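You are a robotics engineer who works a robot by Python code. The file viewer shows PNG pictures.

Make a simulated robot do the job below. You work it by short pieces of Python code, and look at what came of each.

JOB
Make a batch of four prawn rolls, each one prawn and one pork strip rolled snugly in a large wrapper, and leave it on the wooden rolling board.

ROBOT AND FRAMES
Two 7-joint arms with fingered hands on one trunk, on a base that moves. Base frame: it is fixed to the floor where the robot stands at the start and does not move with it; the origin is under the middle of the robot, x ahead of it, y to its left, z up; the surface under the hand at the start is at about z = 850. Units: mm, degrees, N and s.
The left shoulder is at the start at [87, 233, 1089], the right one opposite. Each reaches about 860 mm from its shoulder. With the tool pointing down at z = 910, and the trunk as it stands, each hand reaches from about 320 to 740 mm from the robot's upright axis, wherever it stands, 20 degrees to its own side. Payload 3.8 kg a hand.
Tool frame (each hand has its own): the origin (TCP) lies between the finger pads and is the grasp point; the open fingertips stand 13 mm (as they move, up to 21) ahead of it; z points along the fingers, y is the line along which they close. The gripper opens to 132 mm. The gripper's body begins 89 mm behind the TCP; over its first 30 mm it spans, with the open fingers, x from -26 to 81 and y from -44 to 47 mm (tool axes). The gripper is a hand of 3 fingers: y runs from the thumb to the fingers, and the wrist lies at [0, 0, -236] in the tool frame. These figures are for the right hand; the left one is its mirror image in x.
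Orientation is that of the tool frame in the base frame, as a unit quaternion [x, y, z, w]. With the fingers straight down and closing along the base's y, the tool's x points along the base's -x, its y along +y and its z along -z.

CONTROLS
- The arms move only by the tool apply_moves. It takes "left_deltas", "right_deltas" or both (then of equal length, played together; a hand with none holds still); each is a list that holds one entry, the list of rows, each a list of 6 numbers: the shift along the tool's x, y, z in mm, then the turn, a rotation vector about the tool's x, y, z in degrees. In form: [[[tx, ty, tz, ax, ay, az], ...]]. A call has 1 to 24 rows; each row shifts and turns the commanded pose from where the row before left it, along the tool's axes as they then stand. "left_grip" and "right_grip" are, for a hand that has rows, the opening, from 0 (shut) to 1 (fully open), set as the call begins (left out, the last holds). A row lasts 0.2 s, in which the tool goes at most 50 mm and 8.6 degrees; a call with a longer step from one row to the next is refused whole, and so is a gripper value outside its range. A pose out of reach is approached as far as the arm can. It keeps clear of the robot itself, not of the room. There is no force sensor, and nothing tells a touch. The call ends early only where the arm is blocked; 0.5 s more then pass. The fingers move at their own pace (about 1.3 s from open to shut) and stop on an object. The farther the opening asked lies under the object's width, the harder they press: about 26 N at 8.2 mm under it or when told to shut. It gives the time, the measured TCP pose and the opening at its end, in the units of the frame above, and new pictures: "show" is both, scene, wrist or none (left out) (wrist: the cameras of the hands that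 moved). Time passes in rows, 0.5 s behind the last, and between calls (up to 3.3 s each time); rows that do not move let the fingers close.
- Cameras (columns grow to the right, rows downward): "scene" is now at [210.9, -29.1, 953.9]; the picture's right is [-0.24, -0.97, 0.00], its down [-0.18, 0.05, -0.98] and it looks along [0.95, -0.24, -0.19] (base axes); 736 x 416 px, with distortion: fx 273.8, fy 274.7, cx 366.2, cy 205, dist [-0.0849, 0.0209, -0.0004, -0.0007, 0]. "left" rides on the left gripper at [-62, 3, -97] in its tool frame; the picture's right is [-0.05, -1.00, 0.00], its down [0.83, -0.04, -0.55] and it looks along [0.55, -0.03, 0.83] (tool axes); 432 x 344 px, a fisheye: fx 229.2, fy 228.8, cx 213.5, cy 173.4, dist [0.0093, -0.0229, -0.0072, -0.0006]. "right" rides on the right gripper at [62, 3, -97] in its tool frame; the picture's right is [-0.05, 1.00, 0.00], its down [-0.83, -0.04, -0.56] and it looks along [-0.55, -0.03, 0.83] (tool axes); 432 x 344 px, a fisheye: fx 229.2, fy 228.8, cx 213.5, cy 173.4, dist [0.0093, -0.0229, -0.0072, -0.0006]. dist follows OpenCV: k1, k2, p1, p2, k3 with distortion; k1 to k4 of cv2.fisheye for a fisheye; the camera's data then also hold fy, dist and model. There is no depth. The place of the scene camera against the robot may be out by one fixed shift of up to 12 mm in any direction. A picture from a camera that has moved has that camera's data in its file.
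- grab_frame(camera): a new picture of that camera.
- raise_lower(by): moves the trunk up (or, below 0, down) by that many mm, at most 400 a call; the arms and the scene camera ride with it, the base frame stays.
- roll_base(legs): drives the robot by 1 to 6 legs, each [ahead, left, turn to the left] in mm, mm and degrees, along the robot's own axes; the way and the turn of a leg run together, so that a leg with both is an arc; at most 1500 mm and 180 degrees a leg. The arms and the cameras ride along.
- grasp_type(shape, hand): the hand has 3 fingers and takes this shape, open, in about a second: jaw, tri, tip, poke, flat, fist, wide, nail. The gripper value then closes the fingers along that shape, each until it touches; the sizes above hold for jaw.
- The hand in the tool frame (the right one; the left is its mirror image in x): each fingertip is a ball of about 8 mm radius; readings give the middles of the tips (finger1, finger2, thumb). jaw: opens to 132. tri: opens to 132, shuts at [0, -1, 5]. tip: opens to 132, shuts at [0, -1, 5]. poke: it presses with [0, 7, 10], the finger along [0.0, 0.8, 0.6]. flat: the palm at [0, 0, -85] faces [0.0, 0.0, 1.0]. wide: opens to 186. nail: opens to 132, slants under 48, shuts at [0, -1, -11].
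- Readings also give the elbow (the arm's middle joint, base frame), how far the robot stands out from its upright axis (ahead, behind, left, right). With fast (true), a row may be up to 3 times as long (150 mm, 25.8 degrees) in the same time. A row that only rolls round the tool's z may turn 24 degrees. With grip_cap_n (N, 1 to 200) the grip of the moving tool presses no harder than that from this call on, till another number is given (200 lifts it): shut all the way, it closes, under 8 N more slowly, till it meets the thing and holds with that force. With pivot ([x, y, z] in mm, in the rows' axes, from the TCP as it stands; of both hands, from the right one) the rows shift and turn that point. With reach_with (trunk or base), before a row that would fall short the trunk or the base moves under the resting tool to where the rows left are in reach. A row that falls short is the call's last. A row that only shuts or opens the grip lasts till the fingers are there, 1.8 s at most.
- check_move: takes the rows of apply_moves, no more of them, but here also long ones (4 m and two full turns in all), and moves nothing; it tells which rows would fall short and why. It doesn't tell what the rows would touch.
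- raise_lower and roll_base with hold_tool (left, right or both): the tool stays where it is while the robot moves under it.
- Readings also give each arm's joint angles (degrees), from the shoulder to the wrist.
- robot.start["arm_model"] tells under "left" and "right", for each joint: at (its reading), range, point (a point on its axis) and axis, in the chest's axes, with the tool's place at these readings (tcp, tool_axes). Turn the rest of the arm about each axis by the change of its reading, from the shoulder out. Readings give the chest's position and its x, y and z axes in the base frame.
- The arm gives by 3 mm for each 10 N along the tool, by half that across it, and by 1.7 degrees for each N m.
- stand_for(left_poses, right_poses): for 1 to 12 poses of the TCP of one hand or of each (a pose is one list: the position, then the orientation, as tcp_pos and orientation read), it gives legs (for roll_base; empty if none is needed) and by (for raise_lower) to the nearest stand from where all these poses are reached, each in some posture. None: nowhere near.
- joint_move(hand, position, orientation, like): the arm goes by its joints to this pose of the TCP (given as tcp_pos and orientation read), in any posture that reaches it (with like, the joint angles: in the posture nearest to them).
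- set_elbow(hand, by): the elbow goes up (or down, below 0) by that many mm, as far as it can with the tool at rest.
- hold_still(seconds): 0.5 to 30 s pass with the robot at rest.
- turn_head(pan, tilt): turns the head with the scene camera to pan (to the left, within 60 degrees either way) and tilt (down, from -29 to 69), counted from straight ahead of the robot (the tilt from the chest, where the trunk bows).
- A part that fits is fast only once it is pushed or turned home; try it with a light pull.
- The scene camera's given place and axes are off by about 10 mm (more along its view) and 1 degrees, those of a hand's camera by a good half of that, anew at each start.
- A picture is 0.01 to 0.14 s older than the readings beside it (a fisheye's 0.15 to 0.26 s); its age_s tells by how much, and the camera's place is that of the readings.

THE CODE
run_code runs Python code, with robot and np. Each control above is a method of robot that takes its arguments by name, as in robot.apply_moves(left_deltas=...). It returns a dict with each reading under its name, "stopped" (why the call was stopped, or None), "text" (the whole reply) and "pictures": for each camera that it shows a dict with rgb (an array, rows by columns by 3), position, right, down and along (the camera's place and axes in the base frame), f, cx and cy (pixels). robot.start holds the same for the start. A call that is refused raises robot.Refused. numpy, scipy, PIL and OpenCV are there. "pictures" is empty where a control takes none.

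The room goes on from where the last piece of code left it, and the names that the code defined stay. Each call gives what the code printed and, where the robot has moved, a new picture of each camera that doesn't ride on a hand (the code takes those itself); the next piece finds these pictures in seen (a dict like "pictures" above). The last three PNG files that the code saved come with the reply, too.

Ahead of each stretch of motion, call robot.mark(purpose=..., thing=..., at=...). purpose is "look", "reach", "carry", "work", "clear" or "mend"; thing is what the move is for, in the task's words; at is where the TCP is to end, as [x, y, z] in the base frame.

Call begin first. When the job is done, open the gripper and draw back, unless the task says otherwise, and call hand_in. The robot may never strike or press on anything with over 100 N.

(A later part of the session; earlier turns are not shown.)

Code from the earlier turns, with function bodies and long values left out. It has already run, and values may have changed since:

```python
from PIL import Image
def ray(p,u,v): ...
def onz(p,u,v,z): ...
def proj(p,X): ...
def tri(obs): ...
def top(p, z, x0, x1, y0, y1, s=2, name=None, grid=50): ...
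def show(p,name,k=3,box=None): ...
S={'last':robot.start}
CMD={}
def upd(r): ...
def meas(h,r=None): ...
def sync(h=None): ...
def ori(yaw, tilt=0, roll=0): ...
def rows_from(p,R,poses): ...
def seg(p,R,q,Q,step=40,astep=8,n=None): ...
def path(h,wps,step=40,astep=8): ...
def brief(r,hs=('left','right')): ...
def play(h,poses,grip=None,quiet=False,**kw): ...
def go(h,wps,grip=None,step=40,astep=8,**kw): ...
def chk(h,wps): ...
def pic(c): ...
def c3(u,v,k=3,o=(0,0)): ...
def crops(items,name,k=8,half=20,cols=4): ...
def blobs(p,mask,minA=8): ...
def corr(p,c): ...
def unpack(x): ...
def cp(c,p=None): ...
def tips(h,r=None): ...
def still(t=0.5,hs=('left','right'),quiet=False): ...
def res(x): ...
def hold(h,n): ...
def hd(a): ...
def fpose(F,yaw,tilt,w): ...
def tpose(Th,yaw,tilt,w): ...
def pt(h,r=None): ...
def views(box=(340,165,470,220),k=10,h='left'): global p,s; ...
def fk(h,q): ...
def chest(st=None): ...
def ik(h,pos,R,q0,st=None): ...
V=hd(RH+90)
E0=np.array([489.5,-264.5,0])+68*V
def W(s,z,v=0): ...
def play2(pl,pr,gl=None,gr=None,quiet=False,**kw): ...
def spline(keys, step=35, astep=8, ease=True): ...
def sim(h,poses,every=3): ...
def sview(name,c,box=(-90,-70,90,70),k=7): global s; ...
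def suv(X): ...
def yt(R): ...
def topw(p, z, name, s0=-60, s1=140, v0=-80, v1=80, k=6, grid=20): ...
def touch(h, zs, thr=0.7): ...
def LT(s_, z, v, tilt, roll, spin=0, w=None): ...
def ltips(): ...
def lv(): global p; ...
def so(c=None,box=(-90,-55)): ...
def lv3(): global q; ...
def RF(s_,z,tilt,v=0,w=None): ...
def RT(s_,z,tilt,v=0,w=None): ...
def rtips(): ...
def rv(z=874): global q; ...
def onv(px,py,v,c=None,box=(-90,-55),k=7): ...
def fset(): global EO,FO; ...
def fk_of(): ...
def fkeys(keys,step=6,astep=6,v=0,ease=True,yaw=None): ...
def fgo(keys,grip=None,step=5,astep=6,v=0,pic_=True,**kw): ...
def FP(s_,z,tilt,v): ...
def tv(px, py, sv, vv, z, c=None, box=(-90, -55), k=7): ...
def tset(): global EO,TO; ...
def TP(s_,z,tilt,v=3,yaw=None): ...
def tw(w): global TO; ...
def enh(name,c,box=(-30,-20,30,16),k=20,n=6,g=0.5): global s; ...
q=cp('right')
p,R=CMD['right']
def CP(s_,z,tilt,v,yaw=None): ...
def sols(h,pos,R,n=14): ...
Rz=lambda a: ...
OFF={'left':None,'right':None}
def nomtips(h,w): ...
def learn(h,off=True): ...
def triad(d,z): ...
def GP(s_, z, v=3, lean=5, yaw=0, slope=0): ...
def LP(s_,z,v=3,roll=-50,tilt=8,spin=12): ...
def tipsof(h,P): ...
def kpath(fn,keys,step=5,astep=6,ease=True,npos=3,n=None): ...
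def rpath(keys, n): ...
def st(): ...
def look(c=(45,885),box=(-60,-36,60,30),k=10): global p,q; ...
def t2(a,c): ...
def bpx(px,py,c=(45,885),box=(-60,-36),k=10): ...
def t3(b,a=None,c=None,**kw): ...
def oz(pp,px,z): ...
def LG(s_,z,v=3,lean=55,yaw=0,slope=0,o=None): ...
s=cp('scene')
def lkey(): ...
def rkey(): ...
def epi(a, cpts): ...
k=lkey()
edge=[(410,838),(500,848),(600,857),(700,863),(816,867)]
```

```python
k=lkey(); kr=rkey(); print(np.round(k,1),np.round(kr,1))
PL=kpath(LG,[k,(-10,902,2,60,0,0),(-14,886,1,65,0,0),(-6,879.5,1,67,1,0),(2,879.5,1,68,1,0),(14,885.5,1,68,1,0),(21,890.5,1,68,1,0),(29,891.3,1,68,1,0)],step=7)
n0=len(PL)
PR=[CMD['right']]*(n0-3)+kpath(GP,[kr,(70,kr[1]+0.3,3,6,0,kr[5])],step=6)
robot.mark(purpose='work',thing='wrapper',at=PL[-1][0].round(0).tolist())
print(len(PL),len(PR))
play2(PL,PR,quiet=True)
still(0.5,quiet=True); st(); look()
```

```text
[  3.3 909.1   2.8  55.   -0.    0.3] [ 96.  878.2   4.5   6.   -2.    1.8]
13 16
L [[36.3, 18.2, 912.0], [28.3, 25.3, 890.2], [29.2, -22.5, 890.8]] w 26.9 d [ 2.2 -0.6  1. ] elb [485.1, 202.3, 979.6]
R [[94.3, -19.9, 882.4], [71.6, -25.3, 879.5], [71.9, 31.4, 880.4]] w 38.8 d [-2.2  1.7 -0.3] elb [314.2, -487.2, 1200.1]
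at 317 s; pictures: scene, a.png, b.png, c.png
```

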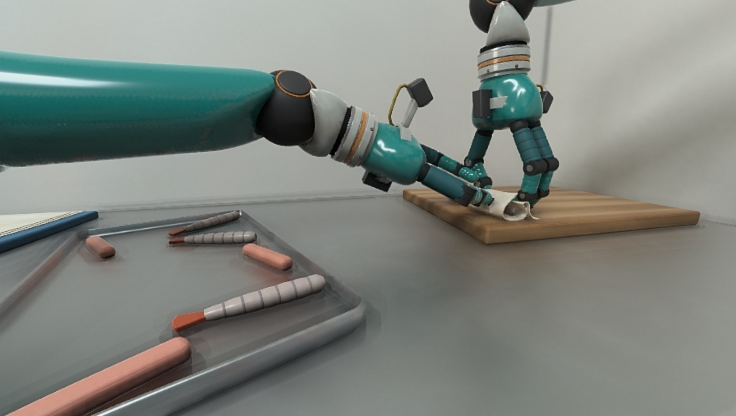

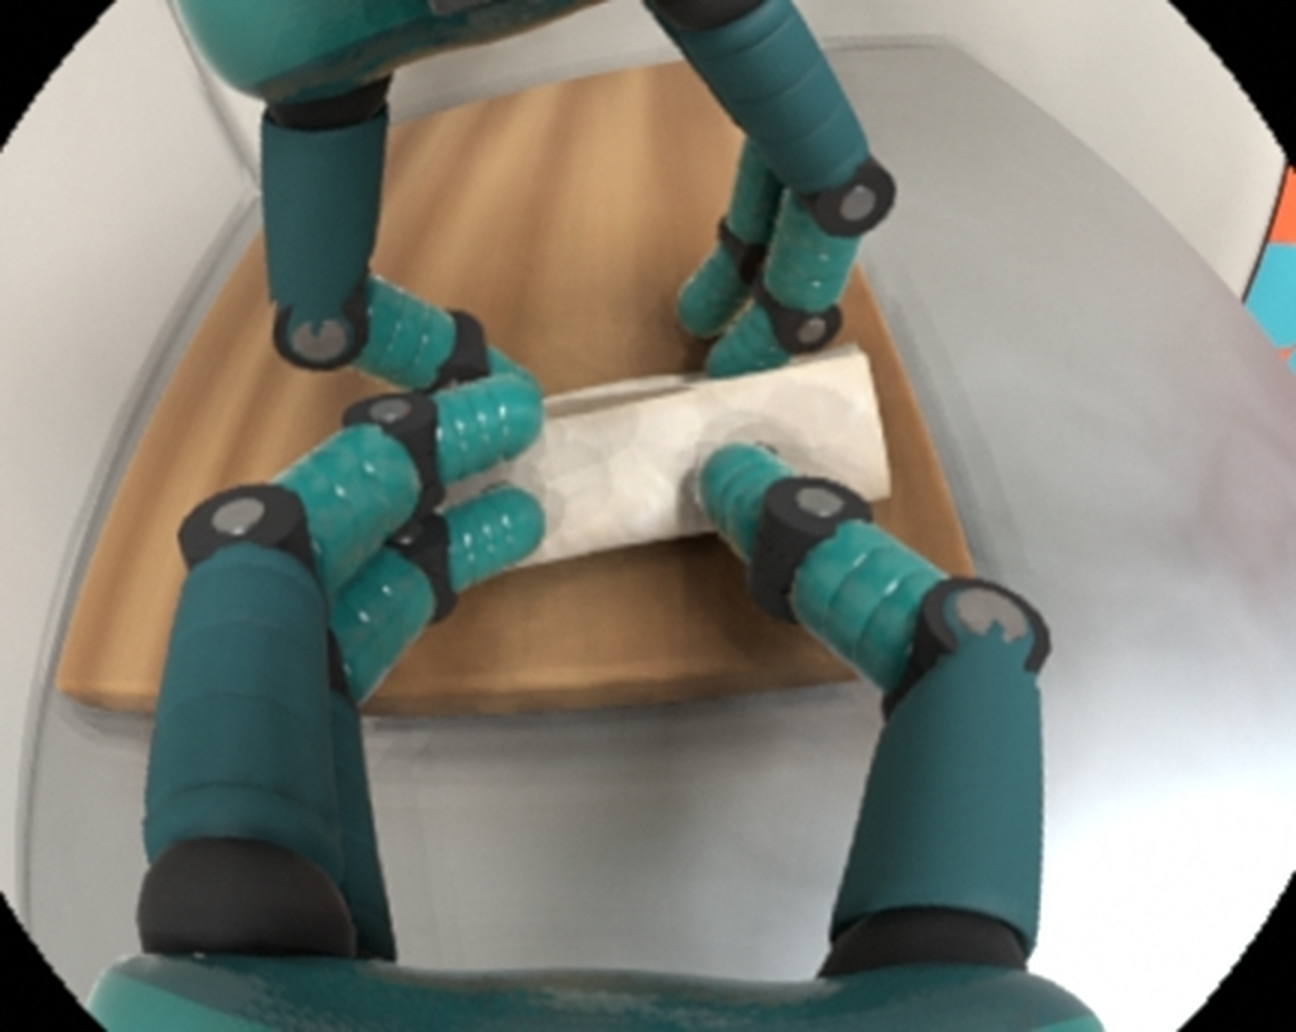

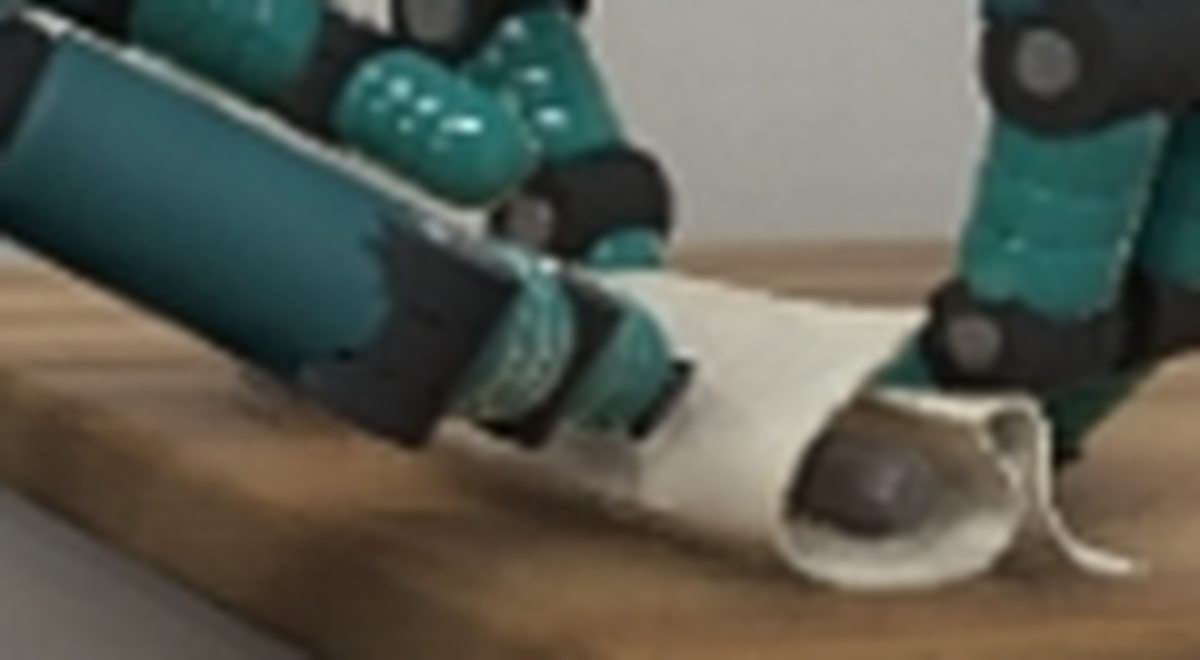

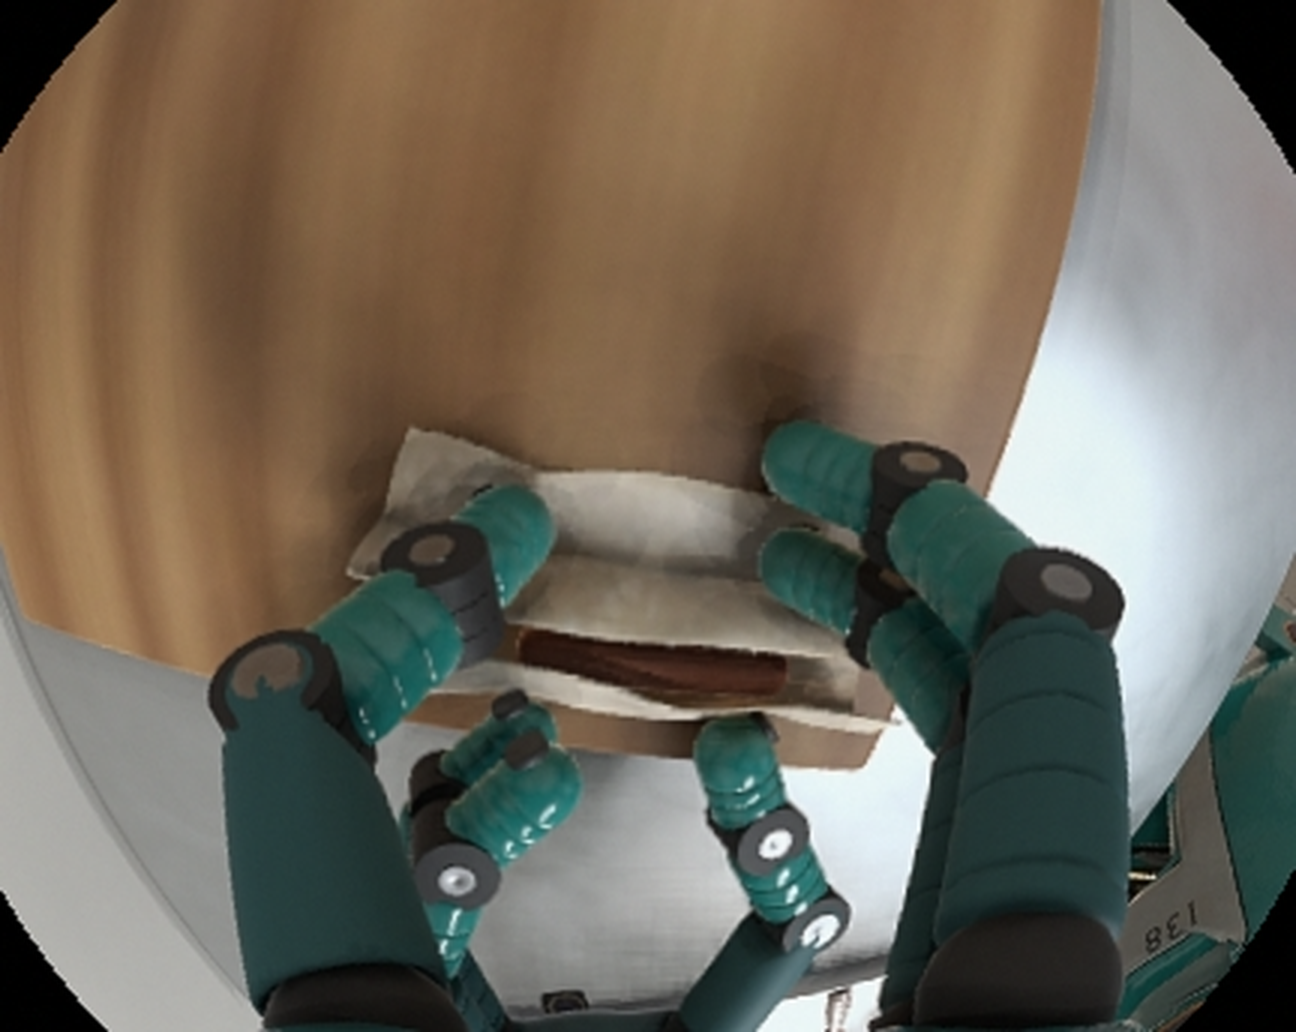

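```python
p=cp('left'); q=cp('right')
enh('b.png',W(52,884,-40),(-26,-16,26,14),22,5,0.6)
im=q['rgb'][130:270,100:320].astype(float); im=255*(im/255)**0.6
Image.fromarray(im.astype(np.uint8)).resize((220*6,140*6),Image.LANCZOS).save('c.png')
print('near corner',t3((930,312),(864,348),(895,722)))
edge=[(440,690),(520,675),(580,680),(640,700),(700,712),(800,716),(895,722)]
for a in [(560,418),(620,404),(690,386),(780,368)]: print(epi(a,edge))
print('ruck top near', [suv(o).round(1) for o in [np.array(s['position'])+ray(*bpx(1015,400))*(( -51-(np.array(s['position'])-E0)@V)/(ray(*bpx(1015,400))@V))]])
def sv(px,py,v,**kw):
    d=ray(*bpx(px,py,**kw)); P0=np.array(s['position'],float); return suv(P0+d*(v-(P0-E0)@V)/(d@V)).round(1)
print('head',sv(875,490,-43),'bottom',sv(880,585,-51),'rear',sv(778,520,-51),'front',sv(1030,490,-51),'tail end',sv(1140,568,-53))
for z in (878,884,890): print(z,oz(q,(522,648),z),oz(q,(780,675),z))
show(p,'a.png',5,(150,80,330,210))
```

```text
near corner (array([ 50.8, -48.9, 900. ]), array([0.3, 0.6, 0.7]))
[ 48.2  14.6 894.2]
[ 47.4   1.5 896.4]
[ 47.7 -12.7 898.3]
[ 49.1 -30.7 898.6]
ruck top near [array([ 61.8, -51. , 889.7])]
head [ 51.2 -43.  878.2] bottom [ 46.5 -51.  869.4] rear [ 32.1 -51.  877.6] front [ 65.4 -51.  879.3] tail end [ 80.3 -53.  869.9]
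878 [ 41.   24.7 878. ] [ 42.2 -31.8 878. ]
884 [ 45.9  24.2 884. ] [ 47.  -29.2 884. ]
890 [ 50.7  23.8 890. ] [ 51.8 -26.7 890. ]
at 317 s; pictures: b.png, c.png, a.png
```

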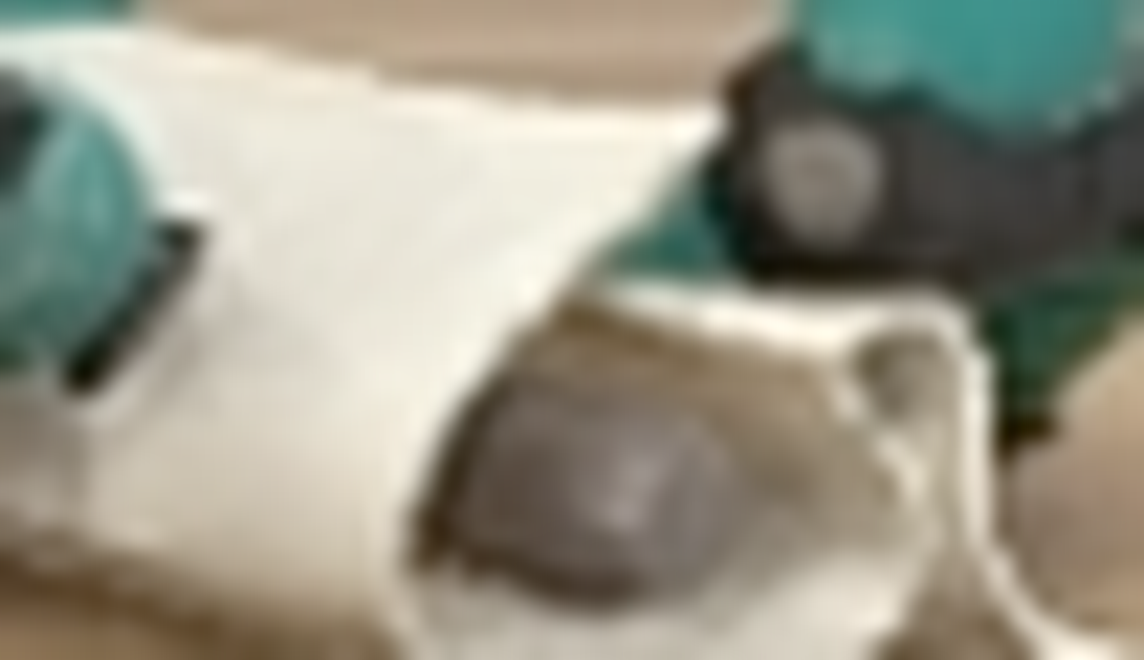

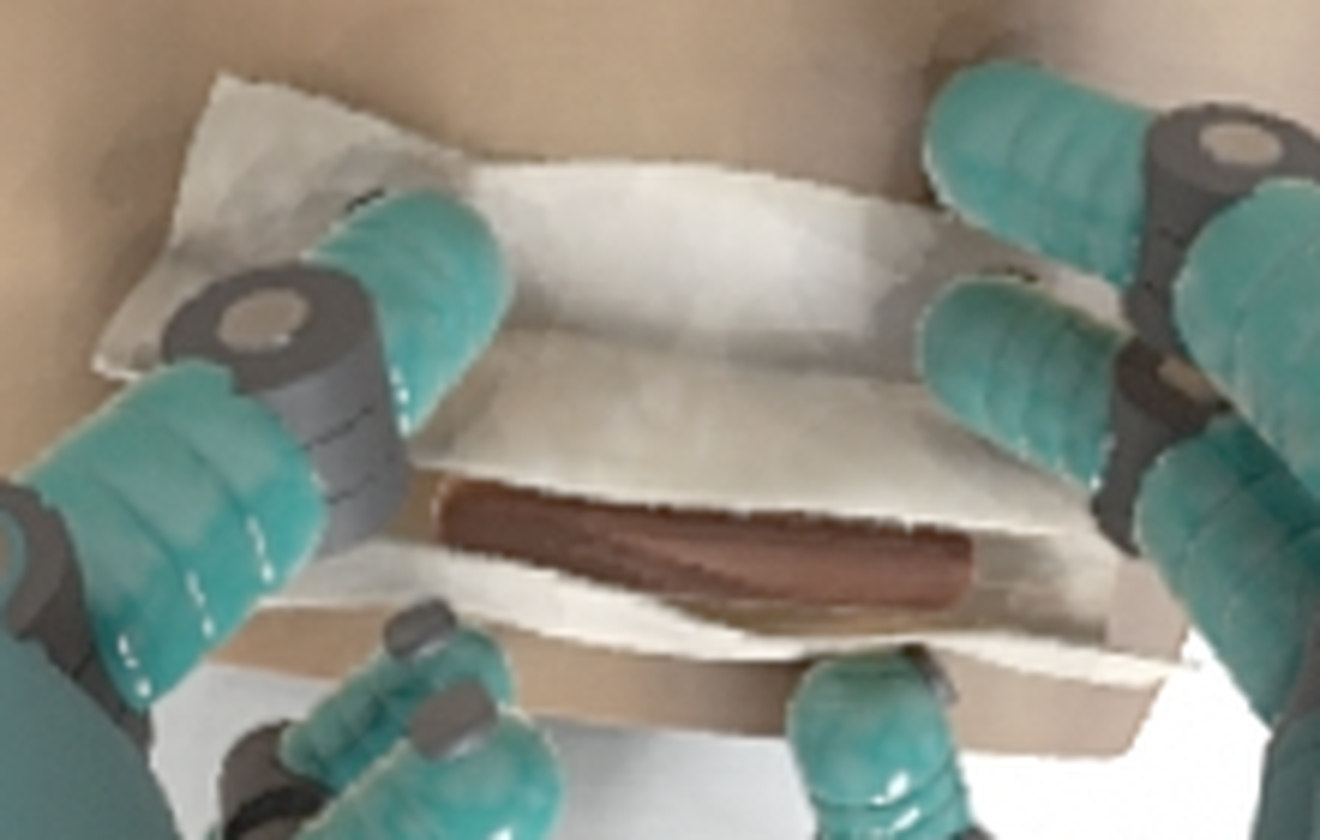

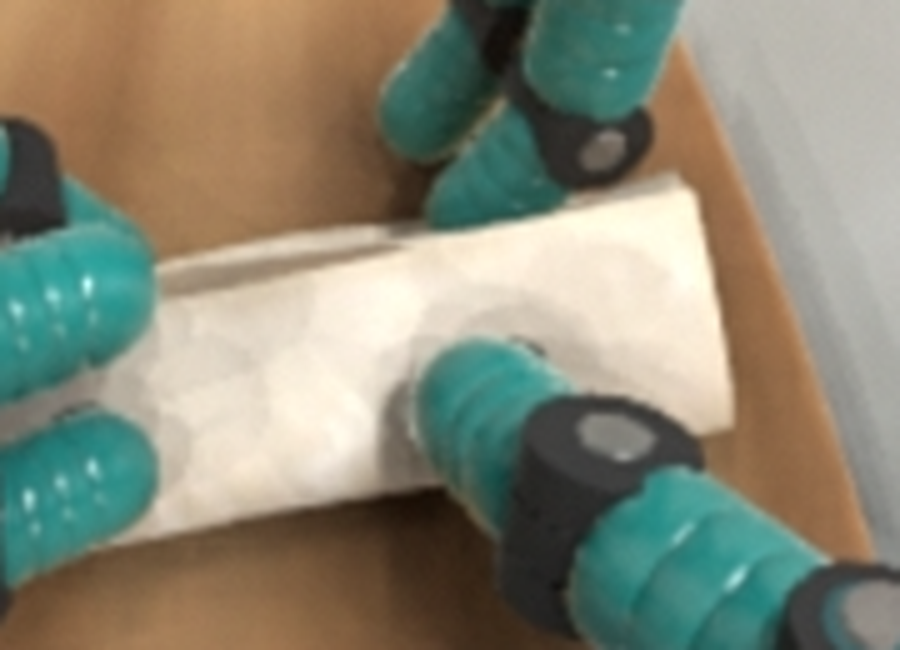

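```python
learn('left'); k=lkey(); kr=rkey(); print(np.round(k,1),np.round(kr,1))
PL=kpath(LG,[k,(29.5,894,1,68,1,0),(31,896.5,1,68,1,0),(35.5,895.3,1,68,1,0),(38.5,891,1,68,1,0)],step=3)
PR=kpath(GP,[kr,(74,kr[1],3,6,0,kr[5])],n=3)
robot.mark(purpose='work',thing='wrapper',at=PL[-1][0].round(0).tolist())
play2(PL,PR,quiet=True)
still(0.5,quiet=True); st()
def look2(c=(52,884,-40),k=18):
    global p,q
    p=cp('left'); q=cp('right'); enh('b.png',W(*c),(-32,-18,32,16),k,4,0.7)
    im=q['rgb'][120:290,90:330].astype(float); im=255*(im/255)**0.65
    Image.fromarray(im.astype(np.uint8)).resize((240*5,170*5),Image.LANCZOS).save('c.png'); show(p,'a.png',5,(110,70,330,230))
    S['bc']=(c,k)
def PA(x,y): return (p,110+(x+.5)/5-.5,70+(y+.5)/5-.5)
def PC(x,y): return (q,90+(x+.5)/5-.5,120+(y+.5)/5-.5)
def PB(x,y):
    c,k=S['bc']; uv=proj(s,W(*c))[0].astype(int); return (s,uv[0]-32+(x+.5)/k-.5,uv[1]-18+(y+.5)/k-.5)
def T(*obs):
    X,r=tri(list(obs)); return suv(X).round(1),np.round(max(r),1)
def BV(x,y,v):
    d=ray(*PB(x,y)); P0=np.array(s['position'],float); return suv(P0+d*(v-(P0-E0)@V)/(d@V)).round(1)
def OZ(o,z): return suv(onz(*o,z)).round(1)
look2()
```

```text
[ 28.8 890.5   1.4  68.    1.1  -0.7] [ 70.  878.5   3.    6.   -0.    1.8]
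L [[44.0, 18.8, 914.2], [36.1, 25.9, 892.4], [37.1, -21.8, 892.7]] w 26.9 d [ 0.8 -2.3 -0.6] elb [482.1, 189.6, 980.0]
R [[96.7, -20.3, 882.7], [74.0, -25.6, 879.9], [74.5, 31.1, 880.9]] w 38.7 d [-2.2  0.1 -0.7] elb [312.7, -493.3, 1200.9]
at 320 s; pictures: scene, b.png, c.png, a.png
```

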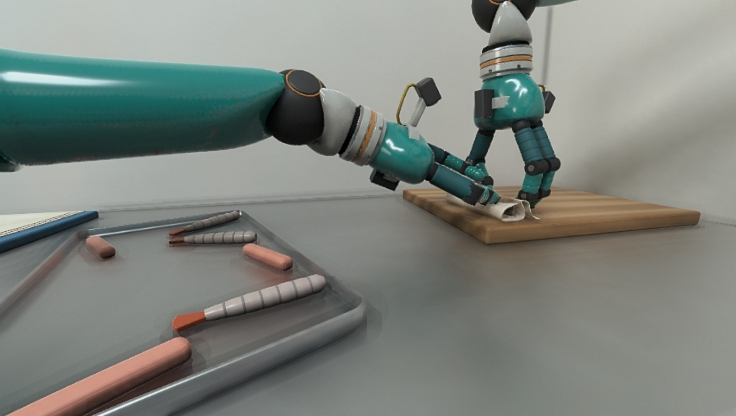

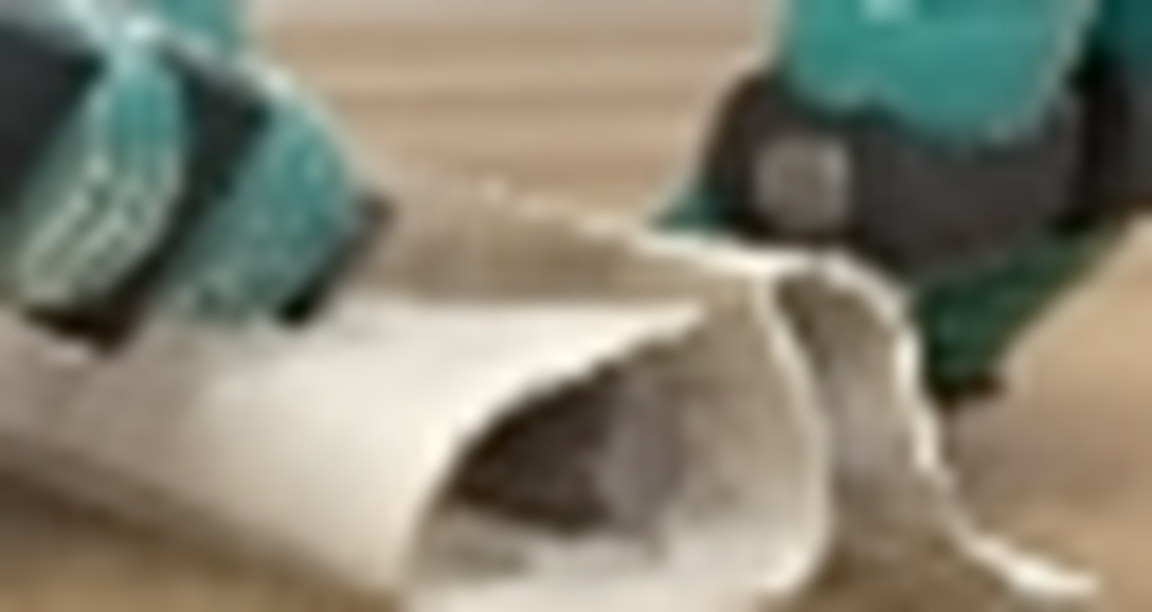

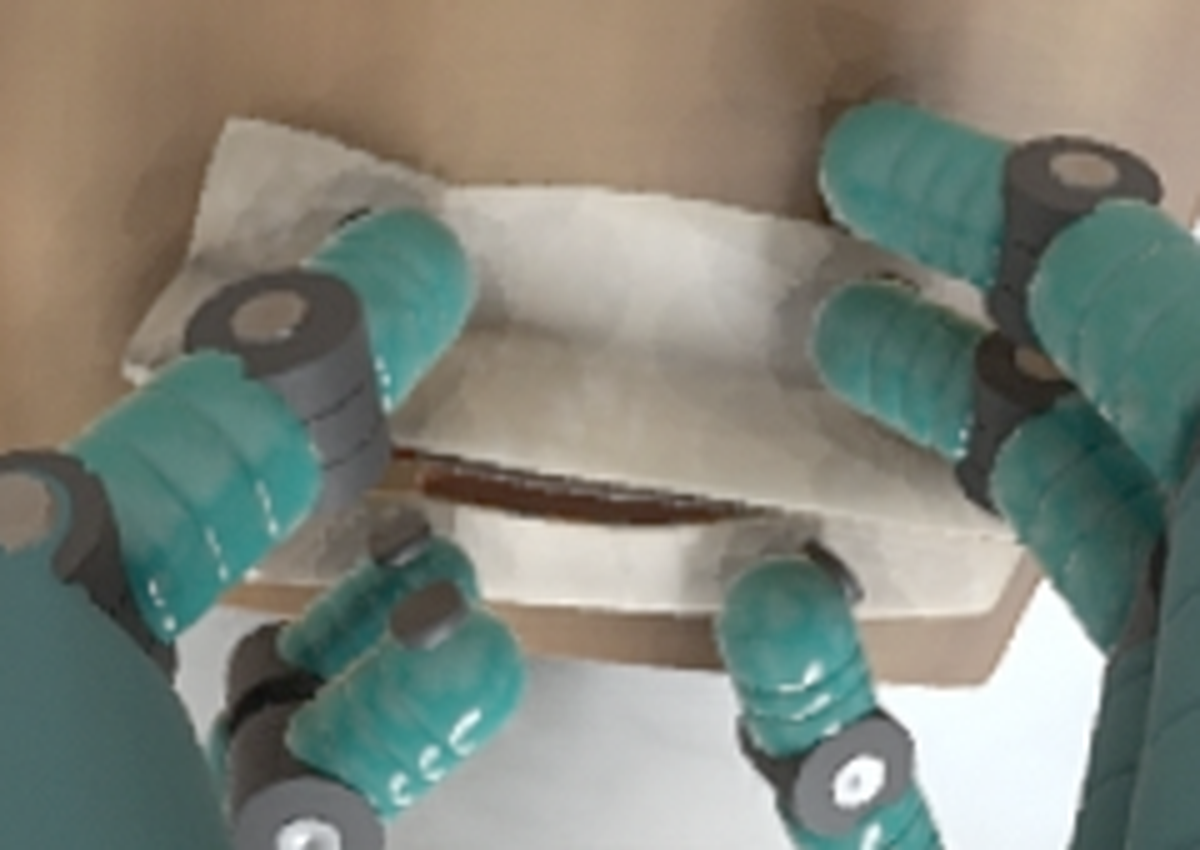

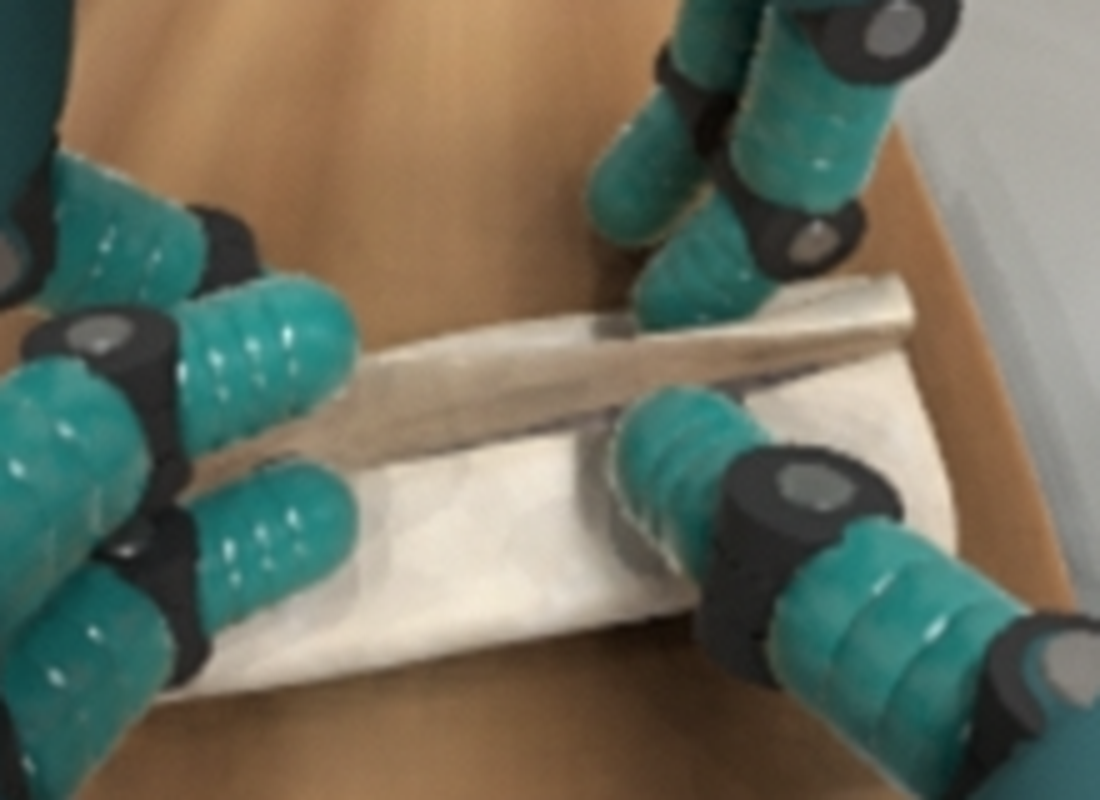

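```python
print('flap corner',T(PB(705,305),PA(900,348),PC(1025,548)),BV(705,305,-50))
print('hood rear tip',BV(765,285,-52),'top',BV(830,262,-52),'belly',BV(825,470,-51),'outer',BV(910,350,-52),'head',BV(640,440,-43),'rear',BV(405,560,-50))
def epi2(A,pts):
    P_=np.array(pts,float); best=None
    for i in range(len(P_)-1):
        for t in np.linspace(0,1,30):
            c=P_[i]*(1-t)+P_[i+1]*t; X,r=tri([A,PC(*c)])
            if best is None or r[0]<best[0]: best=(r[0],X)
    return suv(best[1]).round(1)
edge=[(340,505),(420,497),(500,512),(600,522),(680,525),(780,515),(900,530),(1025,548)]
for a in [(370,468),(470,450),(570,430),(760,395),(830,368)]: print('flap',epi2(PA(*a),edge))
hood=[(390,448),(500,465),(600,482),(700,497),(800,510),(900,527),(1020,542)]
for a in [(400,365),(500,350),(620,340),(780,325),(880,320)]: print('hood',epi2(PA(*a),hood))
print('far corner',OZ(PC(250,578),888),OZ(PC(250,578),893),'hood far',OZ(PC(125,372),888))
```

```text
flap corner (array([ 52.4, -48.6, 888.5]), np.float64(0.7)) [ 51.1 -50.  888.9]
hood rear tip [ 53.6 -52.  890.4] top [ 58.3 -52.  891.7] belly [ 60.7 -51.  878.2] outer [ 65.1 -52.  885.8] head [ 53.4 -43.  878.7] rear [ 31.1 -50.  873.9]
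flap [ 46.9  19.7 885.4]
flap [ 47.3   6.6 885.7]
flap [ 48.3  -5.8 885.5]
flap [ 50.5 -29.8 884.6]
flap [ 51.7 -38.8 886.6]
hood [ 58.2  14.5 891.2]
hood [ 57.9   1.4 891.4]
hood [ 57.1 -13.6 890.9]
hood [ 55.9 -33.3 891. ]
hood [ 55.  -45.8 890.6]
far corner [ 31.4  46.6 888. ] [ 36.4  45.2 893. ] hood far [ 60.5  61.3 888. ]
at 320 s; pictures: none, as the robot has not moved
```

```python
learn('left'); k=lkey(); print(np.round(k,1))
PL=kpath(LG,[k,(39.5,890.8,1.5,68,1,-0.7),(45,890.6,1.5,68,1,-1.5),(49,891.3,1.5,68,1,-2.5)],step=3.5)
robot.mark(purpose='work',thing='wrapper',at=PL[-1][0].round(0).tolist())
play('left',PL,quiet=True)
still(0.5,quiet=True); st(); look2()
```

```text
[ 36.6 892.5   2.1  68.    1.    0. ]
L [[58.5, 18.8, 912.3], [50.4, 25.2, 890.3], [51.3, -22.5, 892.3]] w 28.1 d [ 1.3 -0.5 -0.6] elb [477.6, 176.6, 977.8]
R [[96.9, -20.1, 883.0], [74.1, -25.3, 880.0], [74.9, 31.3, 881.2]] w 38.7 d [-2.3  0.4 -1. ] elb [309.7, -490.5, 1200.6]
at 322 s; pictures: scene, b.png, c.png, a.png
```

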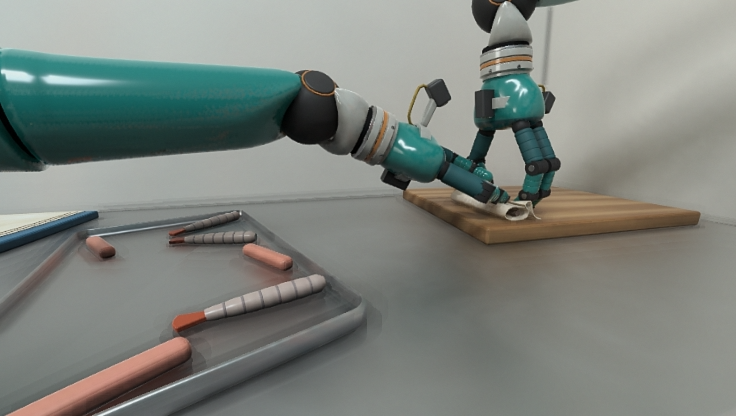

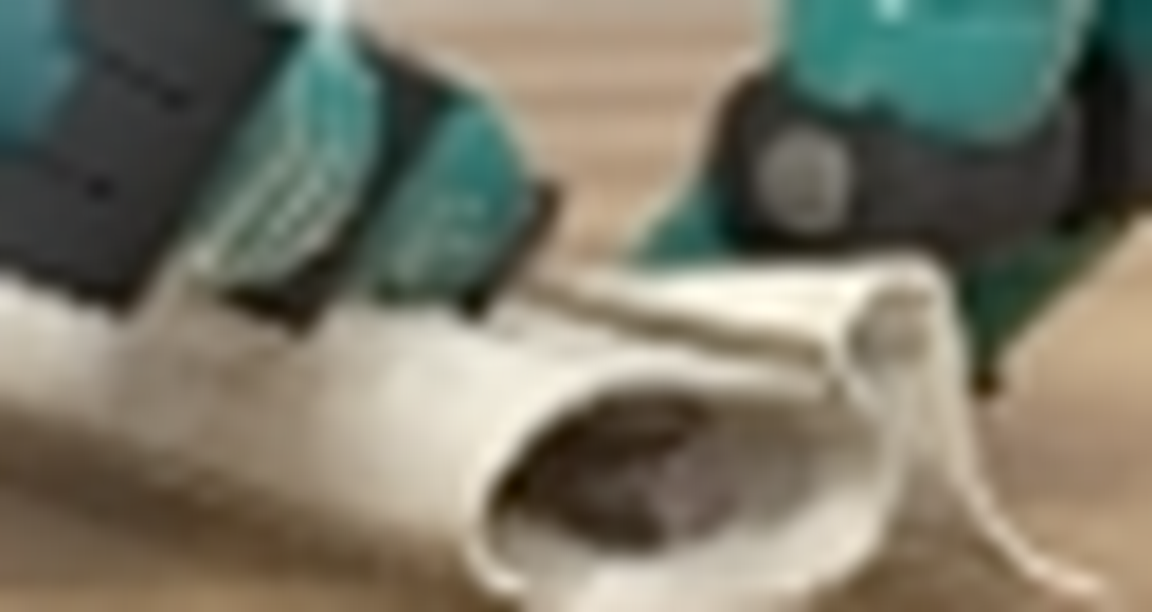

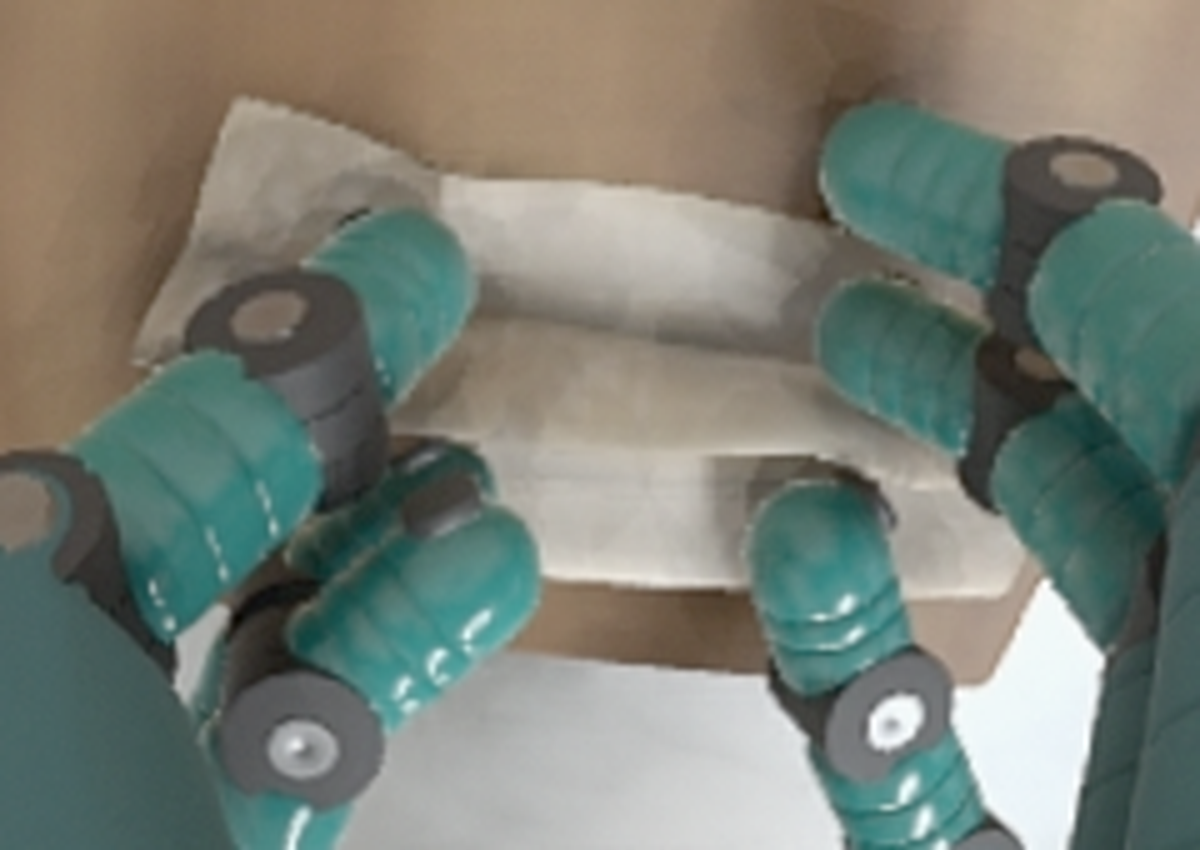

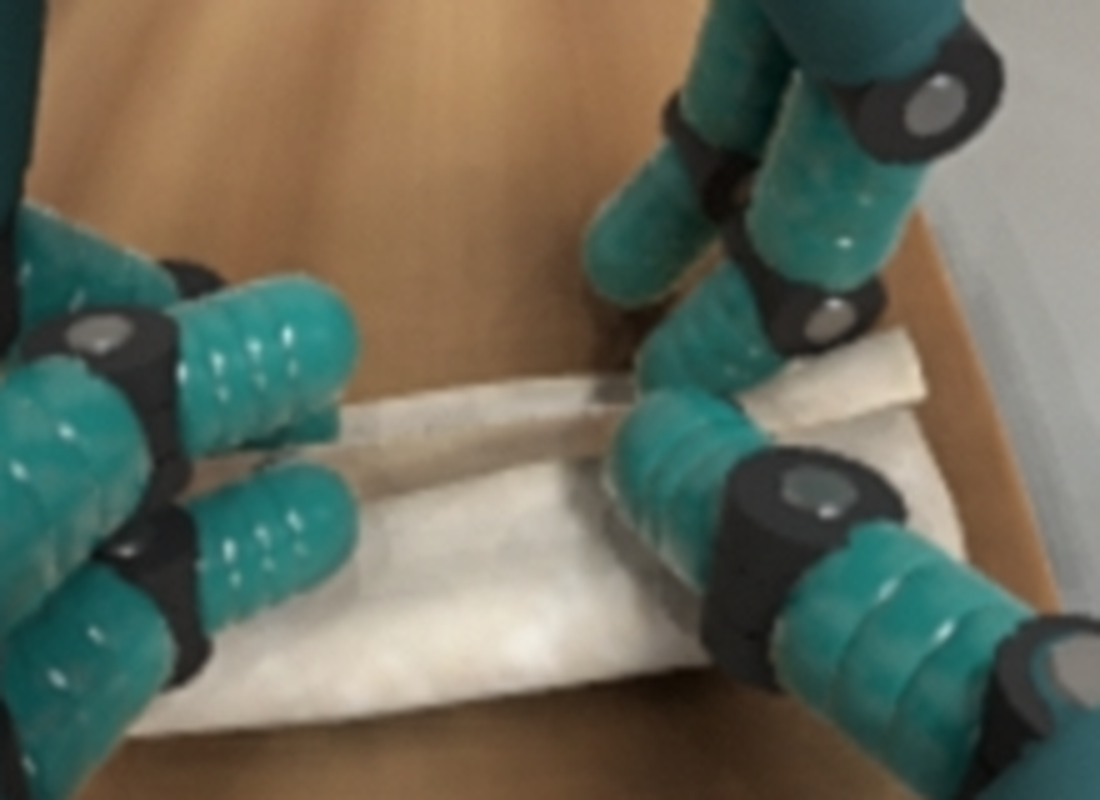

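```python
for a in [(370,500),(450,482),(540,462)]: print('flap',OZ(PA(*a),883),OZ(PA(*a),886))
hood=[(400,432),(500,447),(600,452),(700,455),(800,455),(860,465),(900,488),(1000,490)]
for a in [(380,450),(480,435),(590,420),(800,425),(910,405)]: print('hood',epi2(PA(*a),hood))
print('corner',BV(835,385,-51),'hood tip',BV(840,345,-52),'top',BV(905,262,-52),'head',BV(735,470,-43),'rear',BV(468,520,-50))
print('rear outline',[OZ(PA(*a),877) for a in [(150,735),(400,715),(690,668)]])
show(p,'a.png',4,(60,40,380,280))
```

```text
flap [ 55.6  18.  883. ] [ 53.3  17.2 886. ]
flap [ 56.9   7.9 883. ] [ 54.6   7.4 886. ]
flap [ 58.3  -3.3 883. ] [ 56.   -3.5 886. ]
hood [ 58.9  15.5 888.4]
hood [ 59.8   3.3 887.8]
hood [ 60.9 -10.1 886.8]
hood [ 57.8 -35.2 885.1]
hood [ 58.1 -47.1 884.9]
corner [ 60.7 -51.  883.6] hood tip [ 59.8 -52.  886.4] top [ 64.  -52.  891.4] head [ 61.  -43.  876.3] rear [ 35.4 -50.  876.2]
rear outline [array([ 28.7,  46.7, 877. ]), array([ 28.9,  15.2, 877. ]), array([ 31.2, -18.4, 877. ])]
at 322 s; pictures: a.png
```

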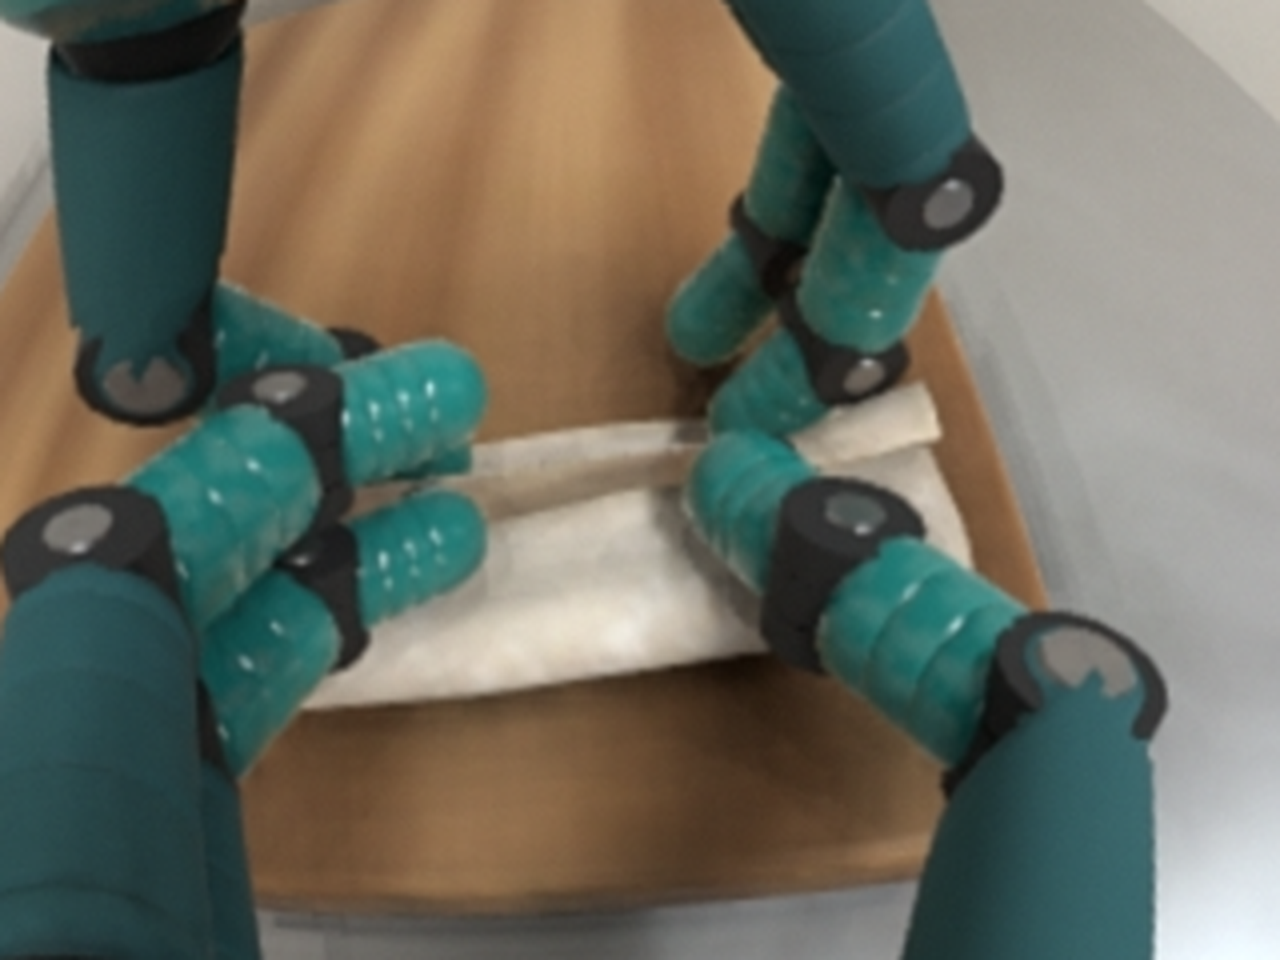

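```python
learn('left'); k=lkey(); kr=rkey(); print(np.round(k,1),np.round(kr,1))
PL=kpath(LG,[k,(k[0],892.6,k[2],68,1,-3),(k[0]-0.5,893.2,k[2],68,1,-3),(k[0]-1.5,894.5,k[2],68,1,-2.5)],n=5)
PR=kpath(GP,[kr,(69,kr[1]+0.3,3,6,0,kr[5]),(66.5,881.5,3,6,0,0)],n=5)
robot.mark(purpose='work',thing='wrapper',at=PR[-1][0].round(0).tolist())
play2(PL,PR,quiet=True)
still(0.5,quiet=True); st(); look2()
```

```text
[ 50.9 891.3   1.3  68.    1.   -2.5] [ 74.  878.5   3.    6.   -0.    1.8]
L [[57.2, 19.4, 915.6], [49.1, 25.8, 893.7], [49.9, -22.0, 895.7]] w 28.0 d [ 0.8 -0.2 -0.7] elb [481.2, 178.8, 979.9]
R [[89.9, -21.3, 884.4], [66.6, -27.2, 881.6], [68.2, 30.2, 881.0]] w 38.9 d [-1.1  0.9  1.2] elb [318.7, -488.9, 1200.9]
at 324 s; pictures: scene, b.png, c.png, a.png
```

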